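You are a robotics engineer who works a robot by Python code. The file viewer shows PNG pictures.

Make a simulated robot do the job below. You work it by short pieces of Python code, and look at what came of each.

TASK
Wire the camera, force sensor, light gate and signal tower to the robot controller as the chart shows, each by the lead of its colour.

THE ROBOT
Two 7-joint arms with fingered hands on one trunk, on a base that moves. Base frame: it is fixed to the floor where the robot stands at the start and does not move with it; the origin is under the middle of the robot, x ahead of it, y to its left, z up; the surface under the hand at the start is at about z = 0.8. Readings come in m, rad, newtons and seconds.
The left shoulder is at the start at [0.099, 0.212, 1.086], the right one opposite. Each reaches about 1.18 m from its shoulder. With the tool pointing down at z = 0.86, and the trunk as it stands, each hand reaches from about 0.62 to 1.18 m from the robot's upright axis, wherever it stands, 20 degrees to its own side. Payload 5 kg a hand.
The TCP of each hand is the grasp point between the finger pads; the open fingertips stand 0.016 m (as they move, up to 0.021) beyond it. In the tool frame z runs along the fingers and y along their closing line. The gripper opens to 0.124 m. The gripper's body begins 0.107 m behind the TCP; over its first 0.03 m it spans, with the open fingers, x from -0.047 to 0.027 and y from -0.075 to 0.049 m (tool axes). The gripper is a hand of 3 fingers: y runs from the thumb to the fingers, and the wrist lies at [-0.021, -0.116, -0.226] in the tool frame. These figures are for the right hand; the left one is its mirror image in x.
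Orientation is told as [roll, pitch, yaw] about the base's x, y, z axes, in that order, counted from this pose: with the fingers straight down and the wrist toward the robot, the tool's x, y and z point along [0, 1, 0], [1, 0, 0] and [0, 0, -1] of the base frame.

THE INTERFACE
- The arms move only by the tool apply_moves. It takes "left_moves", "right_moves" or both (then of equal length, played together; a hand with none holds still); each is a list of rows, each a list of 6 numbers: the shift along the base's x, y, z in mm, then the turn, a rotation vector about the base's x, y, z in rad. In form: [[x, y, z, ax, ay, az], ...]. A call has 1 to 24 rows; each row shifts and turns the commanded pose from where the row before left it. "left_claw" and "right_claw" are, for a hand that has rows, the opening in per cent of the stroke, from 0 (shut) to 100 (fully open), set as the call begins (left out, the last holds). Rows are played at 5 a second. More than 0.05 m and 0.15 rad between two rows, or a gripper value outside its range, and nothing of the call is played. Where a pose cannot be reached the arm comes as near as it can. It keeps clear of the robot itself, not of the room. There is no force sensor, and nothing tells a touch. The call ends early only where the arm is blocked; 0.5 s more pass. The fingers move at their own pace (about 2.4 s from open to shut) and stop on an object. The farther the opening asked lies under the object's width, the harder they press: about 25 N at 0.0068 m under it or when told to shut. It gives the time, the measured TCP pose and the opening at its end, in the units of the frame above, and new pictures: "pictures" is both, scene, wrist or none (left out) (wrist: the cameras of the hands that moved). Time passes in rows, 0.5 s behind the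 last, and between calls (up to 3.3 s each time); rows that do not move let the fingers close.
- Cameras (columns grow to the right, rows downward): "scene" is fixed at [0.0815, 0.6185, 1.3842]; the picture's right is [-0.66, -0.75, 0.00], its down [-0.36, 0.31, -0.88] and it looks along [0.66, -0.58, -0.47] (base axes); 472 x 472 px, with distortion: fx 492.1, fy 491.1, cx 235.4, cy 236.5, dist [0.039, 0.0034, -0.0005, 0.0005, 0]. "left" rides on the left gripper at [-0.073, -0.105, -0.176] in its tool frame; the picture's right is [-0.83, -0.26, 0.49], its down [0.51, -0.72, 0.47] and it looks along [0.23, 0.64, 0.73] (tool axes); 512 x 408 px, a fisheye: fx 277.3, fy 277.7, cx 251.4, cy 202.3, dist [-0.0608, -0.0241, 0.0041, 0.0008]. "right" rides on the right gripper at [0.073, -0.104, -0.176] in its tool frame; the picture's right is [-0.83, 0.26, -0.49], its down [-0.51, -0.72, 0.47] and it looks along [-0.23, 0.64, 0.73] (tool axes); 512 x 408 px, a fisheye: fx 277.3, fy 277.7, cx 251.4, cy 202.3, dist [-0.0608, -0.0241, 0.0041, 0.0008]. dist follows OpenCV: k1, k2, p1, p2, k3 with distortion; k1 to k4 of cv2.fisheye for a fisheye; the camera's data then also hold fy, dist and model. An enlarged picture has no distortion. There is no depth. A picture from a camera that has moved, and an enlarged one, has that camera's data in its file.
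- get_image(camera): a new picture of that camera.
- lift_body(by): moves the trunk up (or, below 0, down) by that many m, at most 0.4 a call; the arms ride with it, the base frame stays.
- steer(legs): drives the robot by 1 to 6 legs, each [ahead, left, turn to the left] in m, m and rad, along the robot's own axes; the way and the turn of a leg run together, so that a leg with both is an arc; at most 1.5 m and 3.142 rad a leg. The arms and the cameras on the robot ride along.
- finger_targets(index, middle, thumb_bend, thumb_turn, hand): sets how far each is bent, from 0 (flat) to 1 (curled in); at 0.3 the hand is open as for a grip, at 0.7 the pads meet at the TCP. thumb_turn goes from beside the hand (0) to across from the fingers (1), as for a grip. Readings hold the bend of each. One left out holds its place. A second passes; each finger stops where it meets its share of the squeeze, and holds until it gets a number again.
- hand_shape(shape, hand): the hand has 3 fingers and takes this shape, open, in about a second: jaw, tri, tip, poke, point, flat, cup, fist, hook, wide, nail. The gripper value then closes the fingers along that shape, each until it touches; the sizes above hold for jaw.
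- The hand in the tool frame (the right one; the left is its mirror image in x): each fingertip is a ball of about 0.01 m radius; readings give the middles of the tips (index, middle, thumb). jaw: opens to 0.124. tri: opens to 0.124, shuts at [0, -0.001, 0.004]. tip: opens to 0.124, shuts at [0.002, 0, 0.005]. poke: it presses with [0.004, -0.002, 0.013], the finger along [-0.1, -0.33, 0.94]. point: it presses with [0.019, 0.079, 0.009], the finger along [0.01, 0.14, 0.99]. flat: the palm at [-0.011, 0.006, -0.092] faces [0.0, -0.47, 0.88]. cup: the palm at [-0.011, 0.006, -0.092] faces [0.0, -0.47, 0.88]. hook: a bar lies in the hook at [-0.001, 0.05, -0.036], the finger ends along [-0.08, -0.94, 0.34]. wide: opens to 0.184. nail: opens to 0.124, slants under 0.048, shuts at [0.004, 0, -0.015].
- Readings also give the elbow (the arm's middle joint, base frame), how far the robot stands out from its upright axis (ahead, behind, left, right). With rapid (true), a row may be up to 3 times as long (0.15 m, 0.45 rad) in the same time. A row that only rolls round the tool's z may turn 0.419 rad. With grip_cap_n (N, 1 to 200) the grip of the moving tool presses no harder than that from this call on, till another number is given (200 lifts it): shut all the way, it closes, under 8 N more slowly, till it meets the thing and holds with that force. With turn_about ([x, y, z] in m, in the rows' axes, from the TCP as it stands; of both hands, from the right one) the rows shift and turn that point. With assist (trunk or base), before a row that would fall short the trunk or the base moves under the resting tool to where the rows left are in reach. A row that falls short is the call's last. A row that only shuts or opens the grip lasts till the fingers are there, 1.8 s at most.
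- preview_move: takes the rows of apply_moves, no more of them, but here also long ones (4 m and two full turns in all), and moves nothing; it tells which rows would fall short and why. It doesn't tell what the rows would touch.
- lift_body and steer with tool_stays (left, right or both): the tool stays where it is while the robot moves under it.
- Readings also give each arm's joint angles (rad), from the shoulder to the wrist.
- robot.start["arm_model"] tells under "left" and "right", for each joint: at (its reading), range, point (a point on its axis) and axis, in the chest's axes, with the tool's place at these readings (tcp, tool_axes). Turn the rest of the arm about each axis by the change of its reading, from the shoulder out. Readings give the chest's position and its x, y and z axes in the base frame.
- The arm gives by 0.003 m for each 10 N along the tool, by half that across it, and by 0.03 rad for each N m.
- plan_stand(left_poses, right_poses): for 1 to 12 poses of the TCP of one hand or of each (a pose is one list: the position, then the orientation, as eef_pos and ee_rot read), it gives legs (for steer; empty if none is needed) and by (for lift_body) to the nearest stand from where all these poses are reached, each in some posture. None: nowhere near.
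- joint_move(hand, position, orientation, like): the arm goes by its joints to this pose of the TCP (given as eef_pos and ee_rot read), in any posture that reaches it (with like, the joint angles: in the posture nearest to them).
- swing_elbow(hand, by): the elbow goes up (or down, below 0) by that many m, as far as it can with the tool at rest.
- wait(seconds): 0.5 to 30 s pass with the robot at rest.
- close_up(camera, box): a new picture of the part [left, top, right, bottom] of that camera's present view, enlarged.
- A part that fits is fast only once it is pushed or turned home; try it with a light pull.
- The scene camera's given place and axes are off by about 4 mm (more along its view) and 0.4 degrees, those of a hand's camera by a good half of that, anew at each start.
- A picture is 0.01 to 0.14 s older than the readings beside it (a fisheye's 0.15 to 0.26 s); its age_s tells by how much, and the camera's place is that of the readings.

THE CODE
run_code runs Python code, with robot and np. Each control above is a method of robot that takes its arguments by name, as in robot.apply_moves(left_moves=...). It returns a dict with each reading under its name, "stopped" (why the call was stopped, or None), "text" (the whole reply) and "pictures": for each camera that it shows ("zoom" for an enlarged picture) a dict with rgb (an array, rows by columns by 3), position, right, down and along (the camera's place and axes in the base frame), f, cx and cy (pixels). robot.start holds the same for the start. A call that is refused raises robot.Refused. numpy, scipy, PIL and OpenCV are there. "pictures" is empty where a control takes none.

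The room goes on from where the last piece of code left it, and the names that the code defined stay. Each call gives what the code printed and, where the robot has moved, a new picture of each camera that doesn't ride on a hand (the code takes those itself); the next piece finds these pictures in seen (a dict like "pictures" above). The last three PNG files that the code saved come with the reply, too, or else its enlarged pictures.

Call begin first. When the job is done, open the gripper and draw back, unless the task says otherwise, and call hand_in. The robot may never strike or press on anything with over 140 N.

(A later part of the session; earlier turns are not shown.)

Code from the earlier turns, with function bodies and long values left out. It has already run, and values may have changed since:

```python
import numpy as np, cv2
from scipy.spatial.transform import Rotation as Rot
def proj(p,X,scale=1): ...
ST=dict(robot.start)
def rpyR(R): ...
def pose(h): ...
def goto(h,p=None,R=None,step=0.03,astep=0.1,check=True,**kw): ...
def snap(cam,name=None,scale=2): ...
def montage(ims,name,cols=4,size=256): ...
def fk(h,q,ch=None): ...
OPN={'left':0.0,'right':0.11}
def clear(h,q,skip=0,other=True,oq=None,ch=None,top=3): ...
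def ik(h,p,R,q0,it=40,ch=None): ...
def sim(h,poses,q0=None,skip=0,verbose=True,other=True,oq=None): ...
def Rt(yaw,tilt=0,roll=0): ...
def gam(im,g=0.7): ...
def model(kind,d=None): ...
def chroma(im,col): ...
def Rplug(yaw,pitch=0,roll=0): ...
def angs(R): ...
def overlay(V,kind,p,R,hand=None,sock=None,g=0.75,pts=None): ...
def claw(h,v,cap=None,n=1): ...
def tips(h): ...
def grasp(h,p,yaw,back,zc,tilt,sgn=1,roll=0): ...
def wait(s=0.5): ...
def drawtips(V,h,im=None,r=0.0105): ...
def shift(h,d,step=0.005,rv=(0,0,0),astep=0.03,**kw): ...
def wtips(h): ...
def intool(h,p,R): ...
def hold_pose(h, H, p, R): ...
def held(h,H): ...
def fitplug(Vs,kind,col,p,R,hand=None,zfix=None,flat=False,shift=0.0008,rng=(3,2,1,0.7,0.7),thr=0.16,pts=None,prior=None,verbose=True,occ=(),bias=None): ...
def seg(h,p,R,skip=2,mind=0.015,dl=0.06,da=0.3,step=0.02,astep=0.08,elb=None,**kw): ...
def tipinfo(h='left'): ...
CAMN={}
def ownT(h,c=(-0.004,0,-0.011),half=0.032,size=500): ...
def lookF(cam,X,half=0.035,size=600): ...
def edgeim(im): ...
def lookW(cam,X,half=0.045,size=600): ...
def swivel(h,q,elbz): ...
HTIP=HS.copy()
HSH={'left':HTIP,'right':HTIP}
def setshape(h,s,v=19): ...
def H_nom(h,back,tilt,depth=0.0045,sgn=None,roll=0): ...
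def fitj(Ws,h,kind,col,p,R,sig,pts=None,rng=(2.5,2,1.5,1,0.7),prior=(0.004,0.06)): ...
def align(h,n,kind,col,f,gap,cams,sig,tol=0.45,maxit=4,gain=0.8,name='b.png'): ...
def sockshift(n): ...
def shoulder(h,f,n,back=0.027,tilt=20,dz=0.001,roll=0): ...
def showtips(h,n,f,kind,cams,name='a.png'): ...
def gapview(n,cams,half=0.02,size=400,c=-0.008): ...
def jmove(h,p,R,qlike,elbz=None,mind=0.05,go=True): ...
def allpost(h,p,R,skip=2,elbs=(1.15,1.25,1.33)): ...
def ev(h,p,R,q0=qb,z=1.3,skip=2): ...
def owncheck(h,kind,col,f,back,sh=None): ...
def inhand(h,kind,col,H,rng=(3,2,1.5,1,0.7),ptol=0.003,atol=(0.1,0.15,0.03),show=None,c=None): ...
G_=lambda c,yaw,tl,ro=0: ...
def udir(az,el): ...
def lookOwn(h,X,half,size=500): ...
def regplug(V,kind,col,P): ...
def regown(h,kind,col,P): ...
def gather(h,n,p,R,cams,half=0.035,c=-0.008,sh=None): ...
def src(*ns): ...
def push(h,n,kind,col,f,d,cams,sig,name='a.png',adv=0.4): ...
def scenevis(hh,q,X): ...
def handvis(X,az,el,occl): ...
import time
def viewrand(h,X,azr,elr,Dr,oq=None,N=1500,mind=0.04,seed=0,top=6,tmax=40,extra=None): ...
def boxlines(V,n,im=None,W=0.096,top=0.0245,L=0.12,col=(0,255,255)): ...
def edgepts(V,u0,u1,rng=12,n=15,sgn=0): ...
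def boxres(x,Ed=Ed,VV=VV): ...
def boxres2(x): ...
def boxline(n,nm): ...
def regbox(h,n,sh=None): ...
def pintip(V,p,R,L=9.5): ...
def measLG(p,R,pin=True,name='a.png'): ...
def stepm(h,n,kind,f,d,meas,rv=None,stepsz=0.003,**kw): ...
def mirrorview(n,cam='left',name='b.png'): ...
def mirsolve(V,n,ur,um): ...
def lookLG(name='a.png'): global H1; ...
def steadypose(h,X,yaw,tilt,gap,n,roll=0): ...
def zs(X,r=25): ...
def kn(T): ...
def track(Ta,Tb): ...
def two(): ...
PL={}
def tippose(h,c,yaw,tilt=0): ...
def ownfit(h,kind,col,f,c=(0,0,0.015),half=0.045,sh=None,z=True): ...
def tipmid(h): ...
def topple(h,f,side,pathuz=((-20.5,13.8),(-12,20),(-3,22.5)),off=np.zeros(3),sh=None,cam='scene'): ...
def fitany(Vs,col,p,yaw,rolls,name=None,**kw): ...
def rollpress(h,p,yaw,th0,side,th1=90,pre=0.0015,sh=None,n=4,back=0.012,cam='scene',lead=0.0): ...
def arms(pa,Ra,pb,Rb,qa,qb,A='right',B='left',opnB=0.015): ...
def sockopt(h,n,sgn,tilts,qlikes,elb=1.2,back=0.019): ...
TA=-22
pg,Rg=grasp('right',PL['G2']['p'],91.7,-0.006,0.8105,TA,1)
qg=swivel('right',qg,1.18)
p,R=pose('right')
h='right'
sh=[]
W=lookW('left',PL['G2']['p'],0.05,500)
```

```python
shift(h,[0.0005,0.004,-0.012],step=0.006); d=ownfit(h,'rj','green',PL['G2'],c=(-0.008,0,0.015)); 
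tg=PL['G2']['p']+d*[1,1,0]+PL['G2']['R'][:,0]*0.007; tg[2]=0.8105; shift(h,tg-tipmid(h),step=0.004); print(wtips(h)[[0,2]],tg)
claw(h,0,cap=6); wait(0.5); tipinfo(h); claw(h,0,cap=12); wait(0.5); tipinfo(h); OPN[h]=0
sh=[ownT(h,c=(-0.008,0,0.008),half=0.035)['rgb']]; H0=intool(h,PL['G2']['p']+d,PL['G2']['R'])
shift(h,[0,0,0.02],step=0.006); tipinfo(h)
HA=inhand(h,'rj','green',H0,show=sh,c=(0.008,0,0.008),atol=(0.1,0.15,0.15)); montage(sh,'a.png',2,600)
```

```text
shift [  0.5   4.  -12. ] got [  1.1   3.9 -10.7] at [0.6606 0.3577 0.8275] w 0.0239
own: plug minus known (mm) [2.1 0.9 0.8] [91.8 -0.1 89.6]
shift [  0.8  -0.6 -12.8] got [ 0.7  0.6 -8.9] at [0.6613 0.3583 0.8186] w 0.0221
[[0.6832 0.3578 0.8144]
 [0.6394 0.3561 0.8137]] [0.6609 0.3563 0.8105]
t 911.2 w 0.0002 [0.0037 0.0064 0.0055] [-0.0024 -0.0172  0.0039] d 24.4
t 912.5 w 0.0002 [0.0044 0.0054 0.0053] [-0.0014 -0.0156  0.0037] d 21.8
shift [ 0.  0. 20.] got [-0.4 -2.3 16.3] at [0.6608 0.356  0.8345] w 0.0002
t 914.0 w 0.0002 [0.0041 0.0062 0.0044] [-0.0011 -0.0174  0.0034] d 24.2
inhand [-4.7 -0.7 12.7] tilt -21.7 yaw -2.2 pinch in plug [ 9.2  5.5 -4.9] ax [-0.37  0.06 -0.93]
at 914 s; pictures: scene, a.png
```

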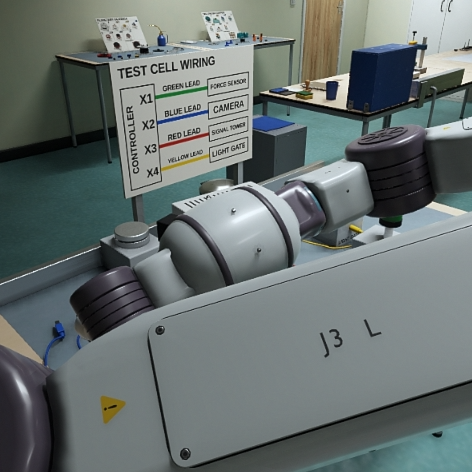

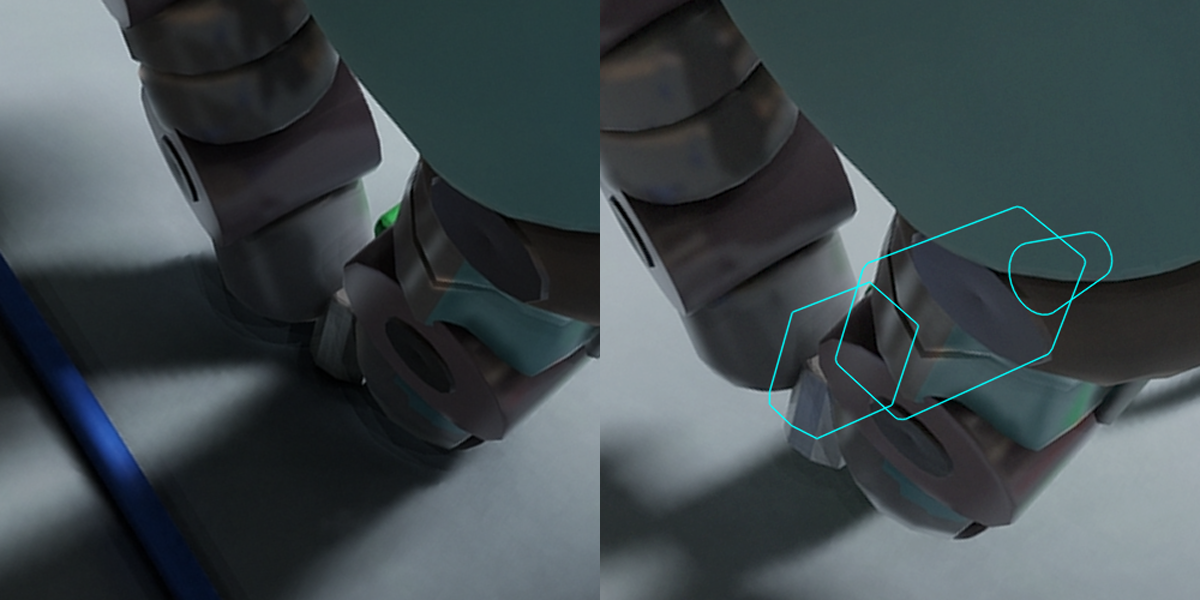

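```python
shift(h,[0,-0.01,0.05],step=0.01); tipinfo(h)
W=lookW('left',tipmid(h),0.05,600); montage([gam(W['rgb']),gam(ownT(h,c=(0.008,0,0.008),half=0.05,size=600)['rgb'])],'a.png',2,600); snap('left','b.png');0
```

```text
shift [  0. -10.  50.] got [  0.3 -10.1  50.1] at [0.6611 0.3459 0.8846] w 0.0002
t 916.2 w 0.0002 [0.0041 0.0062 0.0044] [-0.0011 -0.0174  0.0034] d 24.2
at 916 s; pictures: scene, a.png, b.png
```

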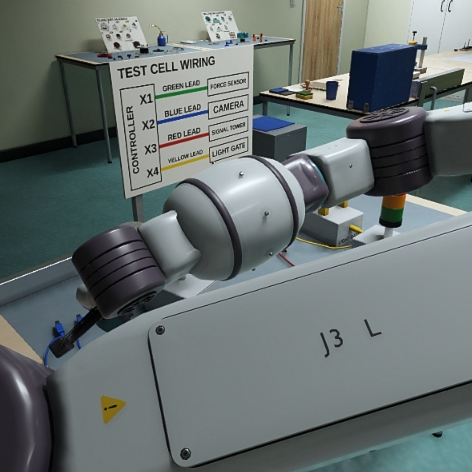

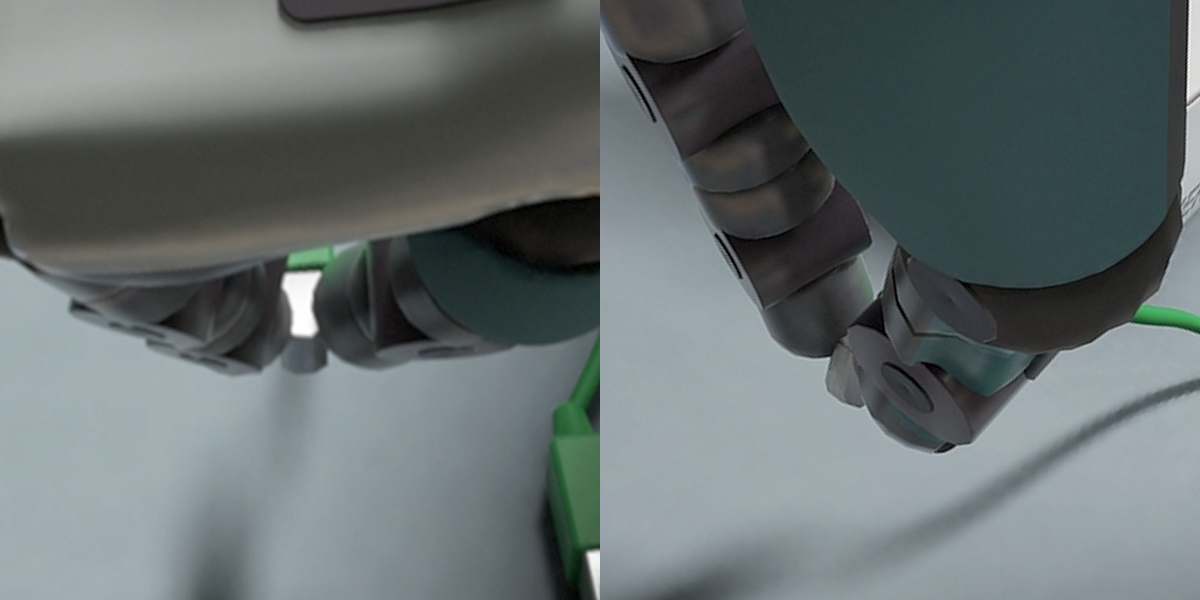

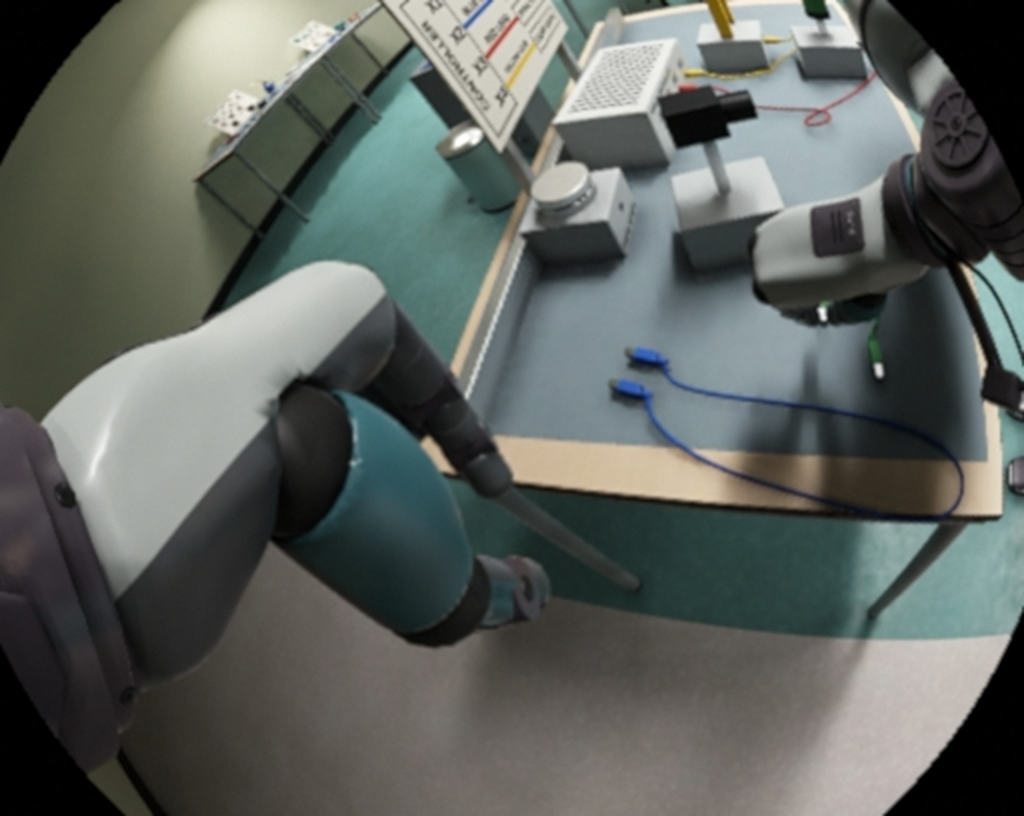

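```python
t=tips(h); m=(t[0]+t[2])/2; HA=(m-H0[1]@np.array([0.008,0.0045,0]),H0[1]); print(held(h,HA)[0],angs(held(h,HA)[1]))
PH=np.array([0.575,0.11,1.0]); RH=Rplug(5,0,180)
ps=[hold_pose(h,HA,[0.62,0.28,0.93],Rplug(80,0,95)),hold_pose(h,HA,[0.59,0.2,0.97],Rplug(50,0,115)),hold_pose(h,HA,[0.575,0.14,1.0],Rplug(20,0,150)),hold_pose(h,HA,PH,RH)]
q,res=sim(h,ps)
```

```text
[0.6561 0.3379 0.8755] [91.8 -0.1 89.5]
[0.6273 0.2867 0.9385] err 0.000 path (0.083, 'table', 'hand0') end [(0.095, 'camhead', 'hand5'), (0.101, 'cambox', 'hand0'), (0.123, 'table', 'hand0')] q [ 1.75 -0.23 -1.65  1.34 -2.32  1.94 -1.56] elb [ 0.5  -0.07  1.2 ]
[0.6016 0.2005 0.9759] err 0.000 path (0.019, 'camhead', 'hand4') end [(0.019, 'camhead', 'hand4'), (0.091, 'campost', 'hand4'), (0.113, 'cambox', 'hand2')] q [ 1.83 -0.03 -1.59  1.41 -1.76  1.97 -1.17] elb [ 0.53 -0.16  1.24]
[0.5859 0.1328 0.9999] err 0.000 path (0.023, 'camhead', 'hand8') end [(0.071, 'camhead', 'hand8'), (0.08, 'tower', 'fore1'), (0.136, 'cambox', 'hand4')] q [ 1.6   0.35 -1.26  1.62 -1.45  1.74 -0.91] elb [ 0.49 -0.35  1.14]
[0.5836 0.1017 0.9947] err 0.000 path (-0.002, 'tower', 'fore4') end [(-0.002, 'tower', 'fore4'), (0.106, 'camhead', 'hand3'), (0.132, 'cambox', 'hand4')] q [ 1.29  0.57 -1.04  1.75 -1.31  1.36 -1.03] elb [ 0.4  -0.44  1.05]
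at 916 s; pictures: none, as the robot has not moved
```

```python
PH=np.array([0.55,0.125,1.02]); RH=Rplug(5,0,180)
ps=[hold_pose(h,HA,[0.60,0.28,0.93],Rplug(80,0,95)),hold_pose(h,HA,[0.555,0.2,0.97],Rplug(50,0,118)),hold_pose(h,HA,[0.545,0.15,1.0],Rplug(20,0,150)),hold_pose(h,HA,PH,RH)]
for p,R in ps: seg(h,p,R,skip=0,mind=0.03,step=0.015,astep=0.07,elb=1.22); tipinfo(h)
wait(0.5); pw,Rw=held(h,HA)
montage([gam(lookW(c,pw-0.01*Rw[:,0],0.05,600)['rgb']) for c in ('left','scene')],'a.png',2,600); snap('left','b.png');0
```

```text
right [0.6067 0.2876 0.9379] [-21.6   1.4 -11.9] w 0.0002 q [1.724, -0.227, -1.639, 1.386, -2.34, 1.974, -1.538] elb [0.5013, -0.0687, 1.1907] t 918.6
  clear [(0.103, 'camhead', 'hand5'), (0.112, 'cambox', 'hand0')]
t 918.6 w 0.0002 [0.0041 0.0062 0.0044] [-0.0014 -0.016   0.0036] d 22.9
right [0.5664 0.1997 0.9748] [-22.6  24.2 -42.4] w 0.0002 q [1.873, 0.0, -1.641, 1.496, -1.644, 1.901, -1.105] elb [0.5308, -0.1755, 1.2564] t 922.7
  clear [(0.043, 'camhead', 'hand8'), (0.119, 'campost', 'hand8')]
t 922.7 w 0.0002 [0.0041 0.0062 0.0044] [-0.0014 -0.016   0.0036] d 22.9
right [0.5568 0.1437 1.0014] [-24.8  56.2 -73.6] w 0.0002 q [1.681, 0.377, -1.395, 1.688, -1.37, 1.621, -0.866] elb [0.5023, -0.3521, 1.1785] t 927.7
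  clear [(0.084, 'camhead', 'hand9'), (0.109, 'tower', 'fore2')]
t 927.7 w 0.0002 [0.0036 0.0069 0.0054] [-0.0014 -0.016   0.0036] d 23.5
right [0.5585 0.1162 1.0138] [ -52.2   85.5 -115.9] w 0.0002 q [1.621, 0.66, -1.478, 1.824, -1.066, 1.058, -1.075] elb [0.4356, -0.4791, 1.1715] t 932.1
  clear [(0.059, 'tower', 'fore4'), (0.121, 'camhead', 'hand4')]
t 932.1 w 0.0002 [0.0036 0.0069 0.0054] [-0.0014 -0.016   0.0036] d 23.5
at 933 s; pictures: scene, a.png, b.png
```

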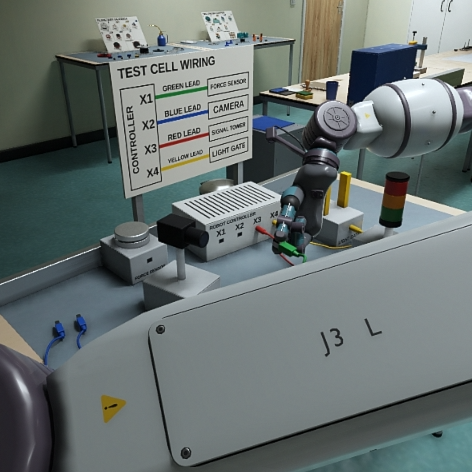

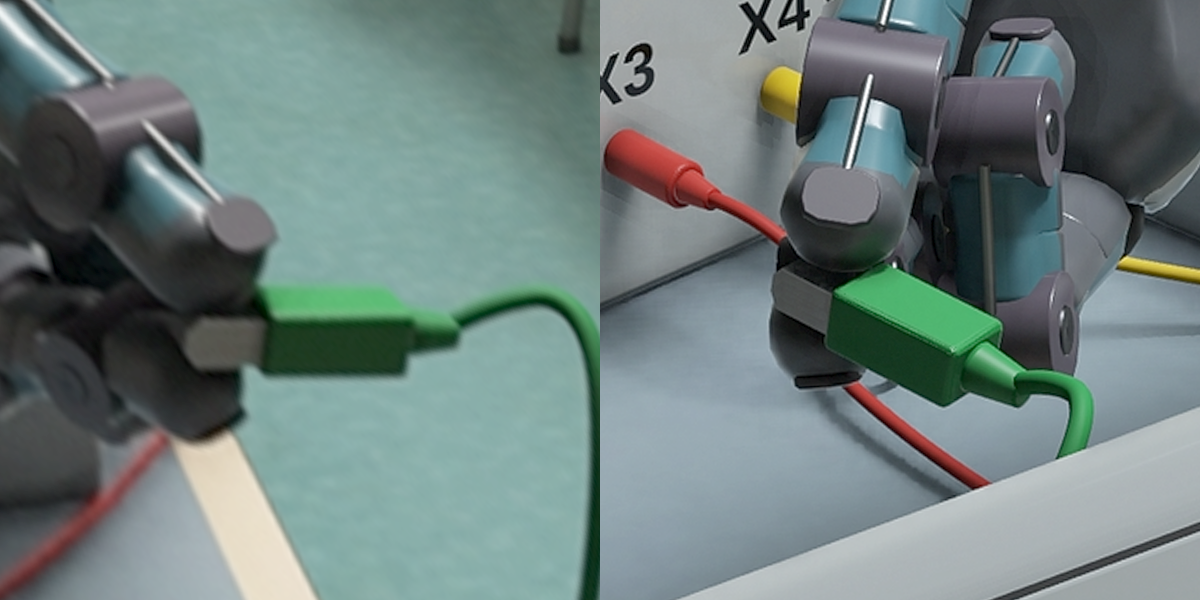

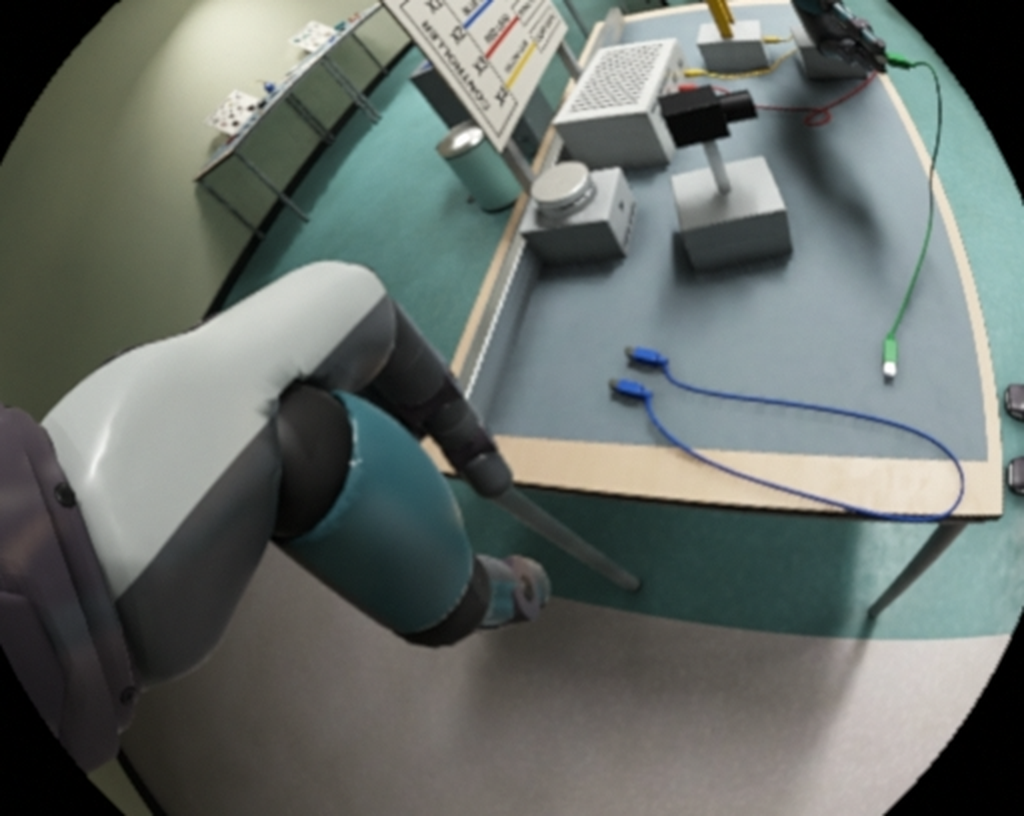

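```python
Vs=[lookW(c,pw-0.012*Rw[:,0],0.035,600) for c in ('scene','left')]
g=fitplug(Vs,'rj','green',pw,Rplug(*angs(Rw)[:2],0),shift=np.repeat([0.0002,0.002],2),rng=(5,4,3,2,1,0.7),prior=(0.003,0.2)); montage(g['ims'],'a.png',2,600); GH=g; print(pw)
HTIP=np.vstack([HTIP,[[-0.013,0.012,-0.045,0.014],[-0.012,0.0,-0.068,0.011]]]); HSH['left']=HTIP; HSH['right']=HTIP
TB=8; HB=H_nom('left',0.0195,TB,0,sgn=1); pb,Rb=hold_pose('left',HB,g['p'],g['R']); up=-Rb[:,2]
q,res=sim('left',[([0.60,0.42,1.15],Rt(-70)),(pb+up*0.10+[-0.03,0.05,0],Rb),(pb+up*0.04-g['R'][:,0]*0.012,Rb),(pb+up*0.02,Rb),(pb,Rb)])
```

```text
fit [0.5474 0.1227 1.0201] [-15.5  -1.2  39.3] n [35, 88] med 0.13 offs [[0.0, -0.1], [2.1, 6.2]] bias [ 0.   -0.02]
[0.5497 0.1249 1.0188]
[0.6  0.42 1.15] err 0.000 path (0.099, 'scenecam', 'upper4') end [(0.099, 'scenecam', 'upper4'), (0.262, 'camhead', 'hand2'), (0.277, 'righthand1', 'hand2')] q [ 1.12  1.23 -0.37  1.82  1.87 -1.54 -0.73] elb [0.2  0.66 1.19]
[0.4708 0.1212 1.1039] err 0.000 path (0.077, 'righthand1', 'hand0') end [(0.086, 'righthand3', 'hand0'), (0.236, 'camhead', 'hand1'), (0.247, 'scenecam', 'upper3')] q [ 1.54  0.66 -0.97  2.36  1.45 -1.99 -0.33] elb [0.43 0.48 1.16]
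[0.5057 0.1064 1.0561] err 0.000 path (0.041, 'righthand1', 'hand1') end [(0.041, 'righthand1', 'hand1'), (0.188, 'camhead', 'hand1'), (0.226, 'table', 'hand0')] q [ 1.49  0.64 -1.04  2.28  1.32 -1.93 -0.42] elb [0.42 0.47 1.13]
[0.5228 0.1138 1.0398] err 0.000 path (0.02, 'righthand1', 'hand1') end [(0.02, 'righthand1', 'hand1'), (0.166, 'camhead', 'hand1'), (0.21, 'table', 'hand0')] q [ 1.47  0.66 -1.05  2.25  1.28 -1.9  -0.47] elb [0.42 0.48 1.13]
[0.5283 0.1245 1.0238] err 0.000 path (0.014, 'righthand0', 'hand0') end [(0.014, 'righthand0', 'hand0'), (0.154, 'camhead', 'hand1'), (0.194, 'table', 'hand0')] q [ 1.45  0.69 -1.05  2.24  1.26 -1.87 -0.51] elb [0.41 0.49 1.12]
at 933 s; pictures: a.png
```

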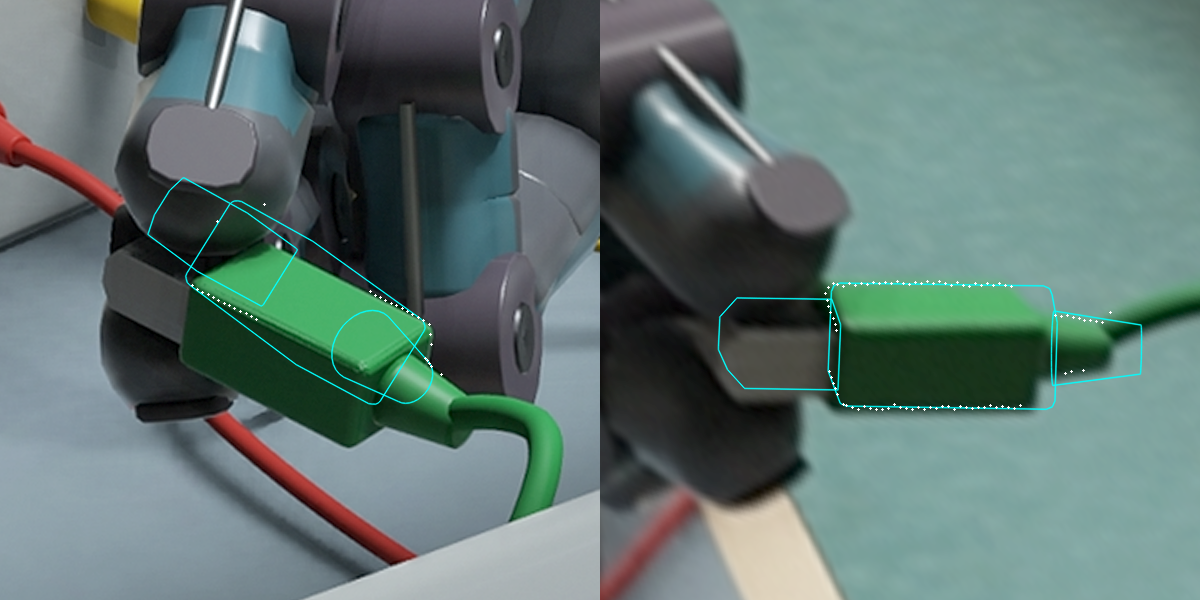

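```python
from scipy.optimize import minimize
def maskfit(Vs,kind,col,p,R,sig=None,sp=0.006,sa=0.35,w=0.6,seed=0,nit=900):
    parts=model(kind)[:2]; Ms=[]
    for V in Vs:
        C=chroma(V['rgb'],col); M=(C>0.17).astype(np.float32); Ms.append(cv2.resize(M,None,fx=0.33,fy=0.33,interpolation=cv2.INTER_AREA))
    sig=np.array(sig if sig is not None else [0.0002]*len(Vs)); nv=len(Vs)
    def un(x): return p+x[:3]*0.002,R@Rot.from_rotvec(x[3:6]*0.1).as_matrix(),x[6:].reshape(nv,2)*np.minimum(sig,0.002)[:,None]*1000
    def cost(x):
        pp,RR,oo=un(x); s=0
        for V,M,o in zip(Vs,Ms,oo):
            ppm=V['f']/np.linalg.norm(pp-V['position'])/1000; m=np.zeros(M.shape,np.uint8)
            for pt in parts: cv2.fillConvexPoly(m,cv2.convexHull(((proj(V,pp+pt@RR.T)+o*ppm)*0.33*16).round().astype(np.int32)),255,cv2.LINE_AA,4)
            m=m/255.; s+=((m*M).sum()-w*(m*(1-M)).sum())/(ppm*0.33)**2
        return -s/8+0.5*((x[:3]*0.002/sp)**2).sum()+0.5*((x[3:6]*0.1/sa)**2).sum()+0.5*((oo/sig[:,None]/1000)**2).sum()
    rs=np.random.RandomState(seed); n=6+2*nv; mu=np.zeros(n); sd=np.r_[[sp/0.002*0.7]*3,[sa/0.1*0.5]*3,[1]*(2*nv)]; Cv=np.diag(sd**2)
    for it in range(22):
        Xs=rs.multivariate_normal(mu,Cv,70); c=np.array([cost(x) for x in Xs]); E=Xs[np.argsort(c)[:14]]; Cv=0.65*Cv+0.35*((E-mu).T@(E-mu))/len(E); mu=E.mean(0)
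    pp,RR,oo=un(mu); print('maskfit',pp,angs(RR),oo.round(1).tolist(),'%.1f'%cost(mu)); return pp,RR,oo
def shifted(V,o,p):
    W=dict(V); ppm=V['f']/np.linalg.norm(p-V['position'])/1000; W['cx']=V['cx']+o[0]*ppm; W['cy']=V['cy']+o[1]*ppm; return W
def robustfit(Vs,kind,col,p,R,sig,**kw):
    pp,RR,oo=maskfit(Vs,kind,col,p,R,sig,**kw); Ws=[shifted(V,o,pp) for V,o in zip(Vs,oo)]
    g=fitplug(Ws,kind,col,pp,RR,shift=np.repeat(sig,2),rng=(1.5,1,0.7),prior=(0.003,0.1)); g['offs']=g['offs']+oo; return g
t0=time.time(); g=robustfit(Vs,'rj','green',pw,Rplug(*angs(Rw)[:2],0),[0.0002,0.003]); print(time.time()-t0); montage(g['ims'],'a.png',2,600); GH=g
```

```text
maskfit [0.5495 0.1249 1.0151] [5.4 7.2 3.6] [[-0.1, -0.0], [2.7, -0.0]] -111.1
fit [0.5499 0.1242 1.0144] [4.8 7.  5. ] n [127, 96] med 0.07 offs [[-0.0, 0.0], [-0.8, 0.2]] bias [ 0.18 -0.22]
3.583348512649536
at 933 s; pictures: a.png
```

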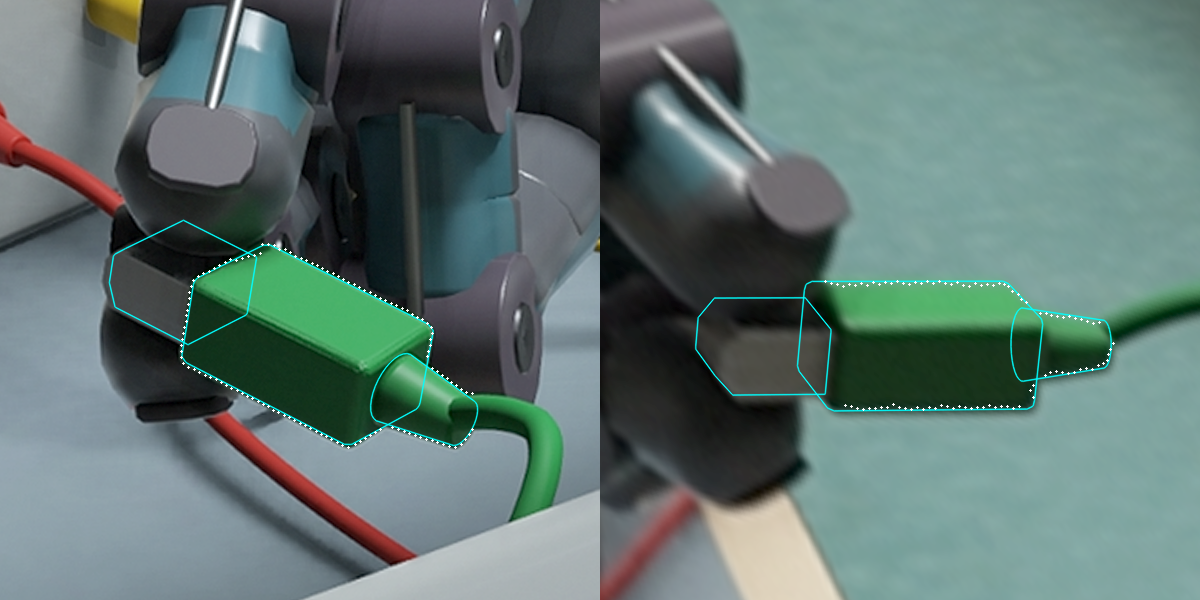

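```python
pb,Rb=hold_pose('left',HB,GH['p'],GH['R']); up=-Rb[:,2]; ax=GH['R'][:,0]
wps=[([0.60,0.42,1.15],Rt(-70)),(pb+up*0.10+[-0.03,0.05,0],Rb),(pb+up*0.04-ax*0.012,Rb),(pb+up*0.018-ax*0.004,Rb)]
q,res=sim('left',wps+[(pb,Rb)])
for (p,R),md in zip(wps,(0.04,0.04,0.02,0.005)): seg('left',p,R,skip=0,mind=md,step=0.02 if md>0.01 else 0.008)
wait(0.5); tipinfo('right')
def handviews(B,A,f,name='a.png',col='green'):
    X=f['p']-0.012*f['R'][:,0]; Vs=[lookOwn(B,X,0.035),lookF('scene',X,0.035,500)]
    g=robustfit(Vs[:1],'rj',col,f['p'],f['R'],[0.00005],sp=0.002,sa=0.05); w=wtips(B)
    print('pinch in plug',(g['R'].T@((w[0]+w[2])/2-g['p'])*1000).round(1),'line',(g['R'].T@(w[2]-w[0])/np.linalg.norm(w[2]-w[0])).round(2))
    montage([drawtips(Vs[0],B,g['ims'][0],r=0.01),drawtips(Vs[1],B,overlay(Vs[1],'rj',f['p'],f['R']),r=0.01),gam(lookOwn(A,X,0.05)['rgb'])],name,3,550); return g
g=handviews('left','right',GH)
```

```text
[0.6  0.42 1.15] err 0.000 path (0.099, 'scenecam', 'upper4') end [(0.099, 'scenecam', 'upper4'), (0.262, 'camhead', 'hand2'), (0.277, 'righthand1', 'hand2')] q [ 1.12  1.23 -0.37  1.82  1.87 -1.54 -0.73] elb [0.2  0.66 1.19]
[0.4753 0.166  1.1132] err 0.000 path (0.091, 'righthand1', 'hand0') end [(0.091, 'righthand1', 'hand0'), (0.149, 'scenecam', 'upper4'), (0.229, 'camhead', 'hand0')] q [ 1.13  1.07 -0.5   2.47  1.51 -1.38 -0.33] elb [0.25 0.62 1.14]
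[0.5087 0.1184 1.0539] err 0.000 path (0.032, 'righthand3', 'hand0') end [(0.032, 'righthand3', 'hand0'), (0.185, 'camhead', 'hand1'), (0.199, 'scenecam', 'upper4')] q [ 1.11  0.93 -0.64  2.41  1.31 -1.37 -0.33] elb [0.28 0.58 1.09]
[0.5222 0.1203 1.0336] err 0.000 path (0.019, 'righthand1', 'hand0') end [(0.019, 'righthand1', 'hand0'), (0.167, 'camhead', 'hand1'), (0.202, 'scenecam', 'upper4')] q [ 1.08  0.92 -0.66  2.37  1.28 -1.34 -0.37] elb [0.28 0.58 1.08]
[0.5307 0.1216 1.0167] err 0.000 path (0.011, 'righthand3', 'hand5') end [(0.011, 'righthand3', 'hand5'), (0.157, 'camhead', 'hand1'), (0.201, 'table', 'hand0')] q [ 1.05  0.92 -0.67  2.34  1.26 -1.32 -0.4 ] elb [0.27 0.58 1.07]
left [0.6013 0.4193 1.151 ] [  0.1   0.4 -69.8] w 0.0294 q [1.124, 1.225, -0.367, 1.82, 1.857, -1.55, -0.719] elb [0.1986, 0.6556, 1.1918] t 937.9
  clear [(0.1, 'scenecam', 'upper4'), (0.262, 'camhead', 'hand2')]
left [0.4754 0.1662 1.1127] [ 15.6   1.1 -82. ] w 0.0294 q [1.121, 1.072, -0.496, 2.471, 1.504, -1.372, -0.339] elb [0.2432, 0.6259, 1.1388] t 943.2
  clear [(0.091, 'righthand1', 'hand0'), (0.149, 'scenecam', 'upper4')]
left [0.5084 0.1186 1.0553] [ 14.7   1.1 -82. ] w 0.0294 q [1.107, 0.925, -0.639, 2.4, 1.314, -1.372, -0.33] elb [0.2803, 0.5834, 1.0879] t 945.4
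  clear [(0.032, 'righthand3', 'hand0'), (0.184, 'camhead', 'hand1')]
left [0.5221 0.1202 1.0332] [ 15.1   1.4 -81.9] w 0.0294 q [1.08, 0.92, -0.658, 2.365, 1.278, -1.346, -0.372] elb [0.275, 0.581, 1.0772] t 946.4
  clear [(0.018, 'righthand1', 'hand0'), (0.166, 'camhead', 'hand1')]
t 946.9 w 0.0002 [0.0041 0.0067 0.0059] [-0.0014 -0.016   0.0036] d 23.5
maskfit [0.5499 0.1234 1.0124] [3.6 7.9 4.4] [[0.0, 0.0]] -32.1
fit [0.5491 0.1251 1.0153] [ 6.1 12.2  2.3] n [89] med 0.06 offs [[-0.0, -0.0]] bias [0.08]
pinch in plug [-23.6  -0.9  19.6] line [-0.01  1.    0.03]
at 947 s; pictures: scene, a.png
```

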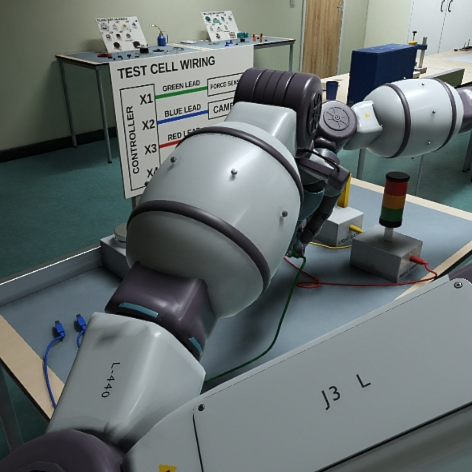

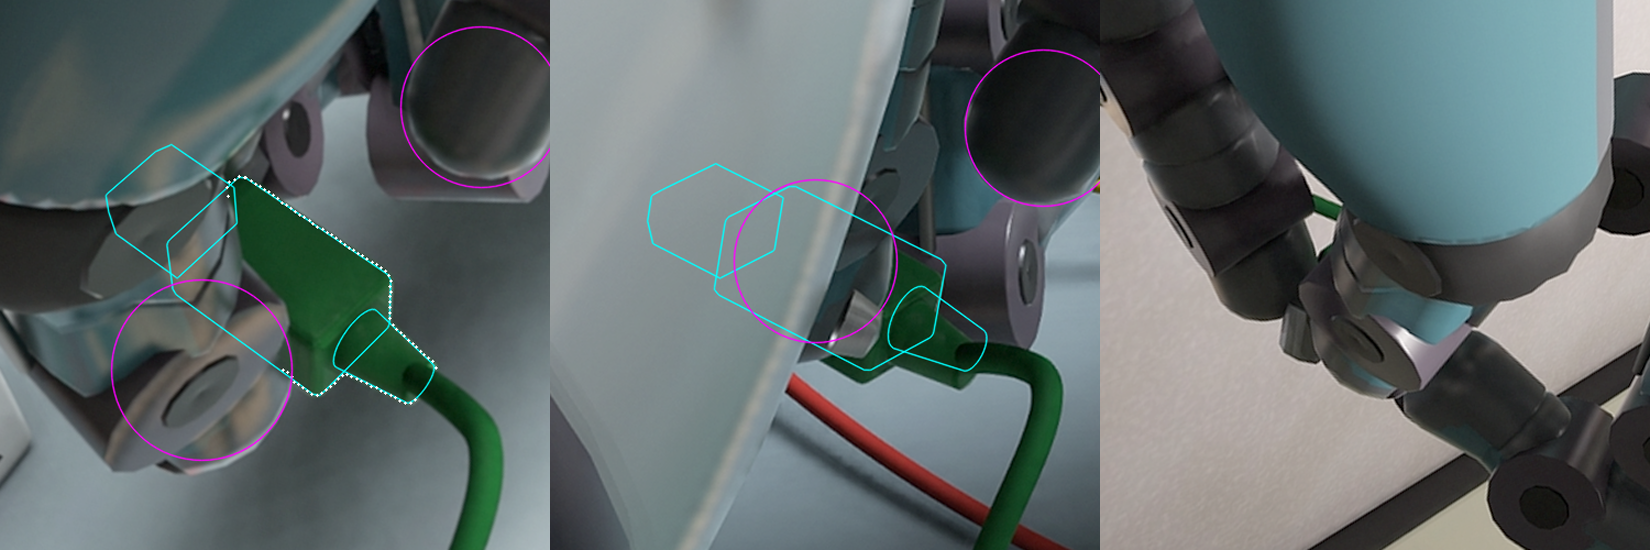

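```python
def handviews(B,A,f,name='a.png',col='green',scene=True):
    X=f['p']-0.012*f['R'][:,0]; Vs=[lookOwn(B,X,0.035),lookF('scene',X,0.035,500)]
    if scene: g=fitplug(Vs,'rj',col,f['p'],f['R'],shift=np.repeat([0.001,0.0003],2),rng=(3,2,1.5,1,0.7),prior=(0.002,0.05)); o=g['offs'][0]
    else: g=fitplug(Vs[:1],'rj',col,f['p'],f['R'],shift=0.00005,rng=(3,2,1.5,1,0.7),prior=(0.0015,0.04)); o=np.zeros(2)
    g['pB']=g['p']+(Vs[0]['right']*o[0]+Vs[0]['down']*o[1])/1000; w=wtips(B)
    print('pinch in plug',(g['R'].T@((w[0]+w[2])/2-g['pB'])*1000).round(1),'line',(g['R'].T@(w[2]-w[0])/np.linalg.norm(w[2]-w[0])).round(2))
    montage([drawtips(Vs[0],B,g['ims'][0],r=0.01),drawtips(Vs[1],B,overlay(Vs[1],'rj',g['p'],g['R']),r=0.01),gam(lookOwn(A,X,0.05)['rgb'])],name,3,550); return g
g['p']=g['p']+[0,0,-0.001]; g=handviews('left','right',g,'b.png')
pb,Rb=hold_pose('left',HB,g['pB'],g['R']); goto('left',pb,Rb,step=0.006,astep=0.04); wait(0.5); print(clear('left',ST['left_joint angles']))
g=handviews('left','right',g,scene=False)
```

```text
fit [0.549  0.1258 1.0151] [ 5.9 11.6  3.3] n [88, 57] med 0.06 offs [[0.5, -0.5], [-0.1, 0.0]] bias [0.09 0.01]
pinch in plug [-23.7  -0.7  19.3] line [-0.01  1.    0.01]
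[(0.014, 'righthand3', 'hand2'), (0.157, 'camhead', 'hand1'), (0.197, 'scenecam', 'upper4')]
fit [0.5499 0.1246 1.0158] [ 5.9 11.2  3.5] n [98] med 0.06 offs [[0.0, -0.0]] bias [0.02]
pinch in plug [-19.6  -0.5  -0.1] line [-0.04  1.   -0.03]
at 949 s; pictures: scene, b.png, a.png
```

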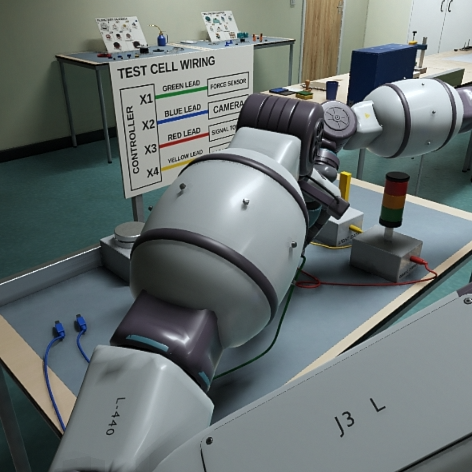

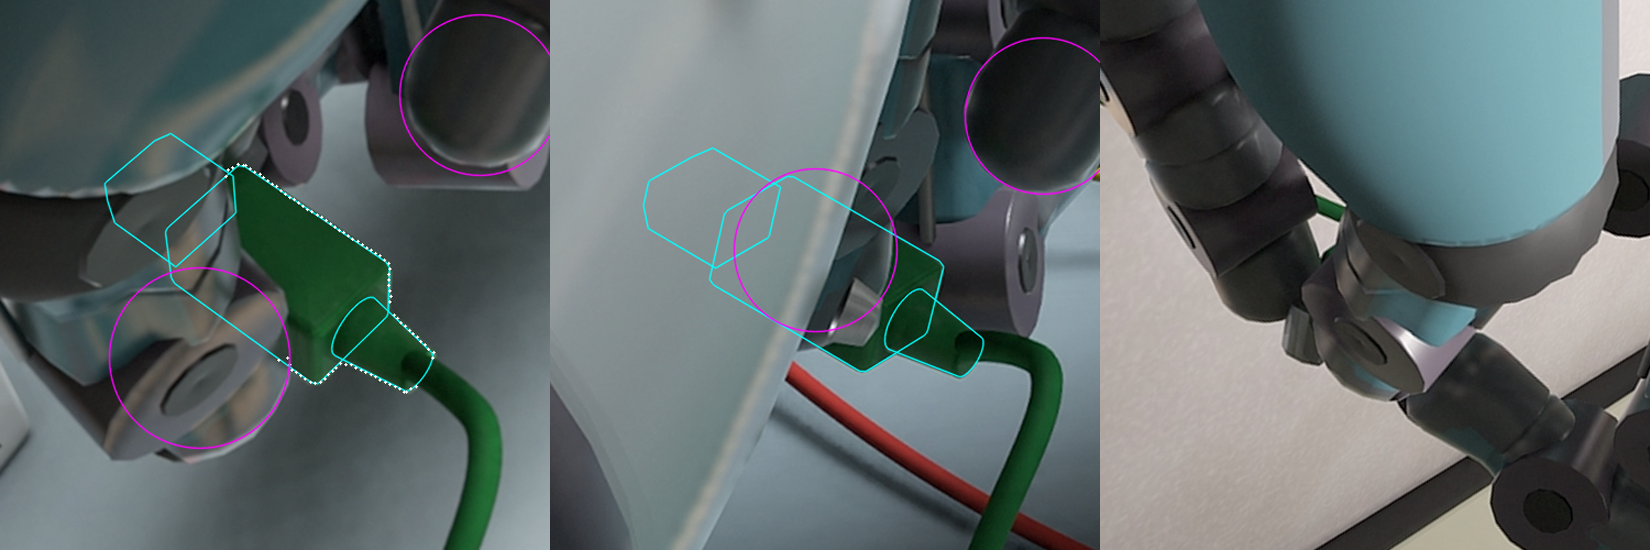

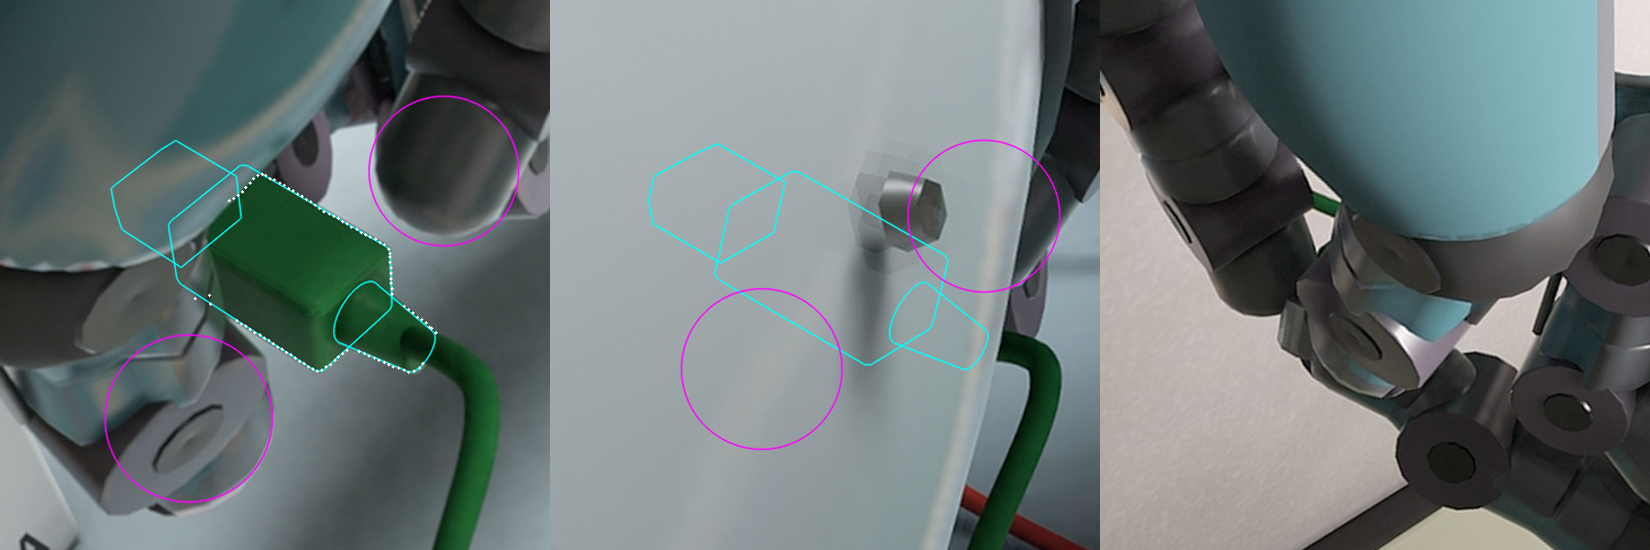

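```python
claw('right',0,cap=4)
claw('left',0,cap=6); wait(1.0); tipinfo('left'); claw('left',0,cap=10); wait(0.5); tipinfo('left'); OPN['left']=0.002
claw('right',14,cap=200); OPN['right']=0.006; claw('left',0,cap=18); tipinfo('left')
pr,Rr=pose('right'); ax=g['R'][:,0]
shift('right',ax*0.012-Rr[:,2]*0.02,step=0.006); seg('right',pr+ax*0.02-Rr[:,2]*0.08+[0,0,0.04],Rr,skip=0,mind=0.01,elb=1.2)
sh=[]; h='left'; HB=inhand(h,'rj','green',intool(h,g['pB'],g['R']),show=sh,c=(0,0,0.004),atol=(0.1,0.1,0.1)); tipinfo(h)
pw,Rw=held(h,HB); W=lookW('right',pw-0.01*Rw[:,0],0.035,500); sh.append(overlay(W,'rj',pw,Rw)); montage(sh,'a.png',2,600); print(pw,angs(Rw))
```

```text
t 951.9 w 0.0124 [-0.0028  0.0162  0.005 ] [-0.0007 -0.0167  0.0026] d 33.1
t 953.0 w 0.0099 [-0.0028  0.0162  0.005 ] [-0.0002 -0.015   0.0037] d 31.3
t 955.3 w 0.0101 [-0.0028  0.0162  0.005 ] [ 0.0001 -0.0151  0.0031] d 31.5
shift [ 20.6 -16.7   3.3] got [ 21.  -13.6   4.8] at [0.579  0.1008 1.0172] w 0.016
right [0.6122 0.045  1.0584] [ -52.8   85.5 -116.5] w 0.0161 q [1.665, 0.733, -1.414, 1.728, -0.96, 1.215, -1.18] elb [0.4211, -0.5058, 1.1952] t 959.0
  clear [(0.063, 'lefthand5', 'hand0'), (0.095, 'tower', 'fore4')]
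inhand [16.6  0.6  2.5] tilt 11.9 yaw 2.3 pinch in plug [-17.3  -1.3  -5.1] ax [ 0.06 -0.99 -0.11]
t 959.0 w 0.0096 [-0.0028  0.0162  0.005 ] [ 0.0001 -0.0151  0.0031] d 31.5
[0.5465 0.1238 1.0189] [6.5 7.7 6.1]
at 959 s; pictures: scene, a.png
```

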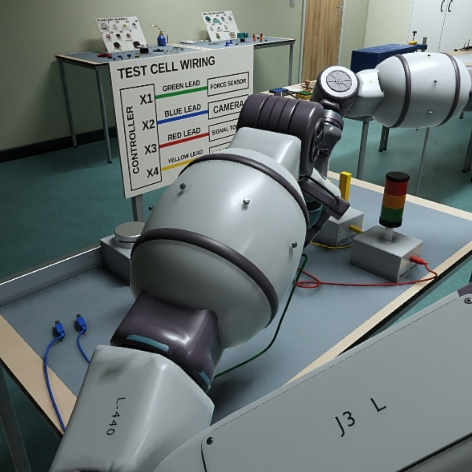

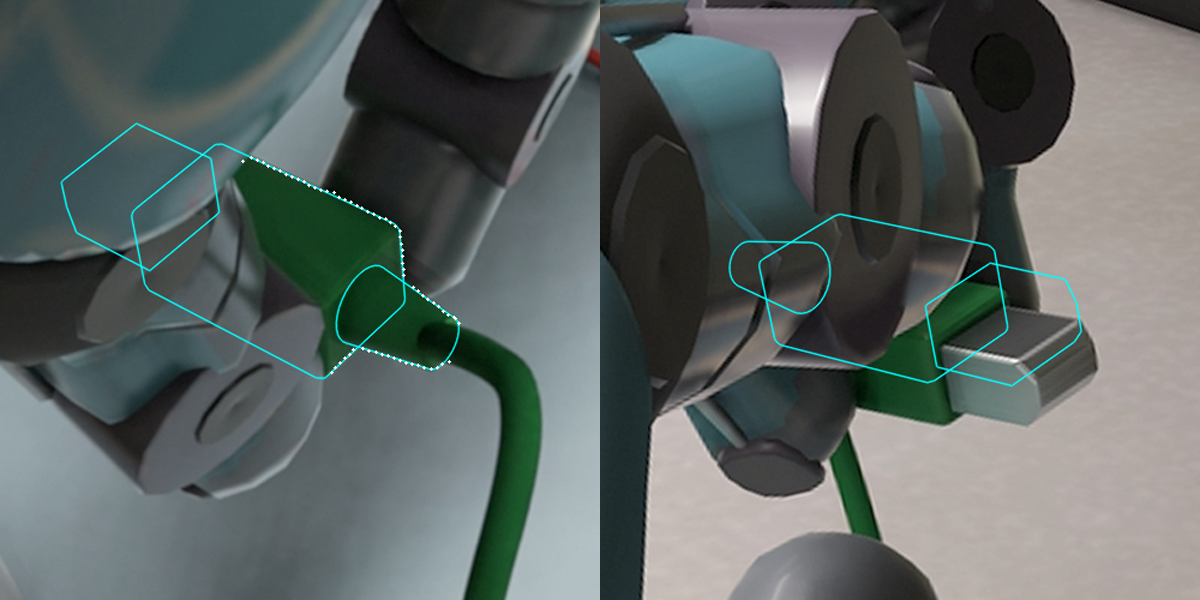

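```python
pr,Rr=pose('right'); seg('right',pr+[0.02,-0.12,0.09],Rr,skip=0,mind=0.03,elb=1.27)
seg('right',[0.74,-0.36,1.12],Rt(-20,0,20),skip=0,mind=0.04,elb=1.27)
# centre the in-hand fit between the tips, sliding it along the view ray
def centreH(h,H):
    t=tips(h); m=(t[0]+t[2])/2; d=H[0]-H[1][:,0]*0.022-CAMN[h][0]; d/=np.linalg.norm(d); y=H[1][:,1]; s=((m-H[0])@y)/(d@y); p=H[0]+d*s; print('pinch in plug',(H[1].T@(m-p)*1000).round(1)); return p,H[1]
HB=centreH(h,HB)
wp=[([0.60,0.0,0.99],0),([0.66,-0.10,0.95],0),([0.78,-0.02,0.93],0),([0.86,0.06,0.93],4),([0.886,0.14,0.92],4),([0.886,0.16,0.88],4)]
q,res=sim(h,[hold_pose(h,HB,p,Rplug(y)) for p,y in wp],q0=swivel(h,np.array(ST['left_joint angles']),1.2),skip=2)
```

```text
right [ 0.633  -0.0756  1.1504] [ -52.7   85.5 -116.4] w 0.0161 q [1.944, 0.904, -1.6, 1.688, -0.712, 1.339, -1.339] elb [0.3772, -0.562, 1.2922] t 963.1
  clear [(0.106, 'tower', 'hand9'), (0.165, 'lefthand8', 'hand0')]
right [ 0.7393 -0.361   1.1182] [ -0.3 -19.6 -19.8] w 0.0161 q [1.979, 1.204, -1.604, 2.121, -2.536, 1.311, -1.738] elb [0.2615, -0.6481, 1.2967] t 973.6
  clear [(0.132, 'tower', 'hand3'), (0.143, 'lgp', 'hand1')]
pinch in plug [-17.8   0.   -5.3]
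[ 0.5834 -0.0004  0.9888] err 0.000 path (0.14, 'scenecam', 'upper4') end [(0.146, 'camhead', 'hand6'), (0.192, 'tower', 'hand4'), (0.194, 'table', 'hand3')] q [ 1.49  0.83 -1.25  2.13  1.36 -0.92 -0.38] elb [0.37 0.54 1.15]
[ 0.6434 -0.1004  0.9488] err 0.000 path (0.089, 'tower', 'hand4') end [(0.089, 'tower', 'hand4'), (0.122, 'st', 'hand2'), (0.123, 'camhead', 'fore5')] q [ 1.5   0.58 -1.3   1.89  1.27 -0.91 -0.37] elb [0.44 0.44 1.12]
[ 0.7634 -0.0204  0.9288] err 0.000 path (0.067, 'camhead', 'hand11') end [(0.067, 'camhead', 'hand11'), (0.101, 'ctrl', 'hand2'), (0.113, 'campost', 'hand11')] q [ 1.51  0.59 -1.25  1.58  1.55 -0.91 -0.78] elb [0.44 0.45 1.12]
[0.8434 0.0585 0.9288] err 0.000 path (0.031, 'camhead', 'hand7') end [(0.031, 'camhead', 'hand7'), (0.045, 'ctrl', 'hand2'), (0.065, 'campost', 'hand7')] q [ 1.52  0.59 -1.19  1.35  1.66 -0.96 -0.97] elb [0.44 0.45 1.13]
[0.8694 0.1385 0.9188] err 0.000 path (0.001, 'camhead', 'hand7') end [(0.013, 'camhead', 'hand7'), (0.059, 'campost', 'hand7'), (0.059, 'fsdisc', 'hand3')] q [ 1.51  0.63 -1.14  1.23  1.76 -1.02 -1.16] elb [0.43 0.47 1.13]
[0.8694 0.1585 0.8788] err 0.000 path (0.004, 'camhead', 'hand9') end [(0.004, 'camhead', 'hand9'), (0.033, 'cambox', 'hand3'), (0.033, 'fs', 'hand2')] q [ 1.46  0.63 -1.13  1.18  1.78 -1.01 -1.24] elb [0.42 0.47 1.12]
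at 974 s; pictures: scene
```

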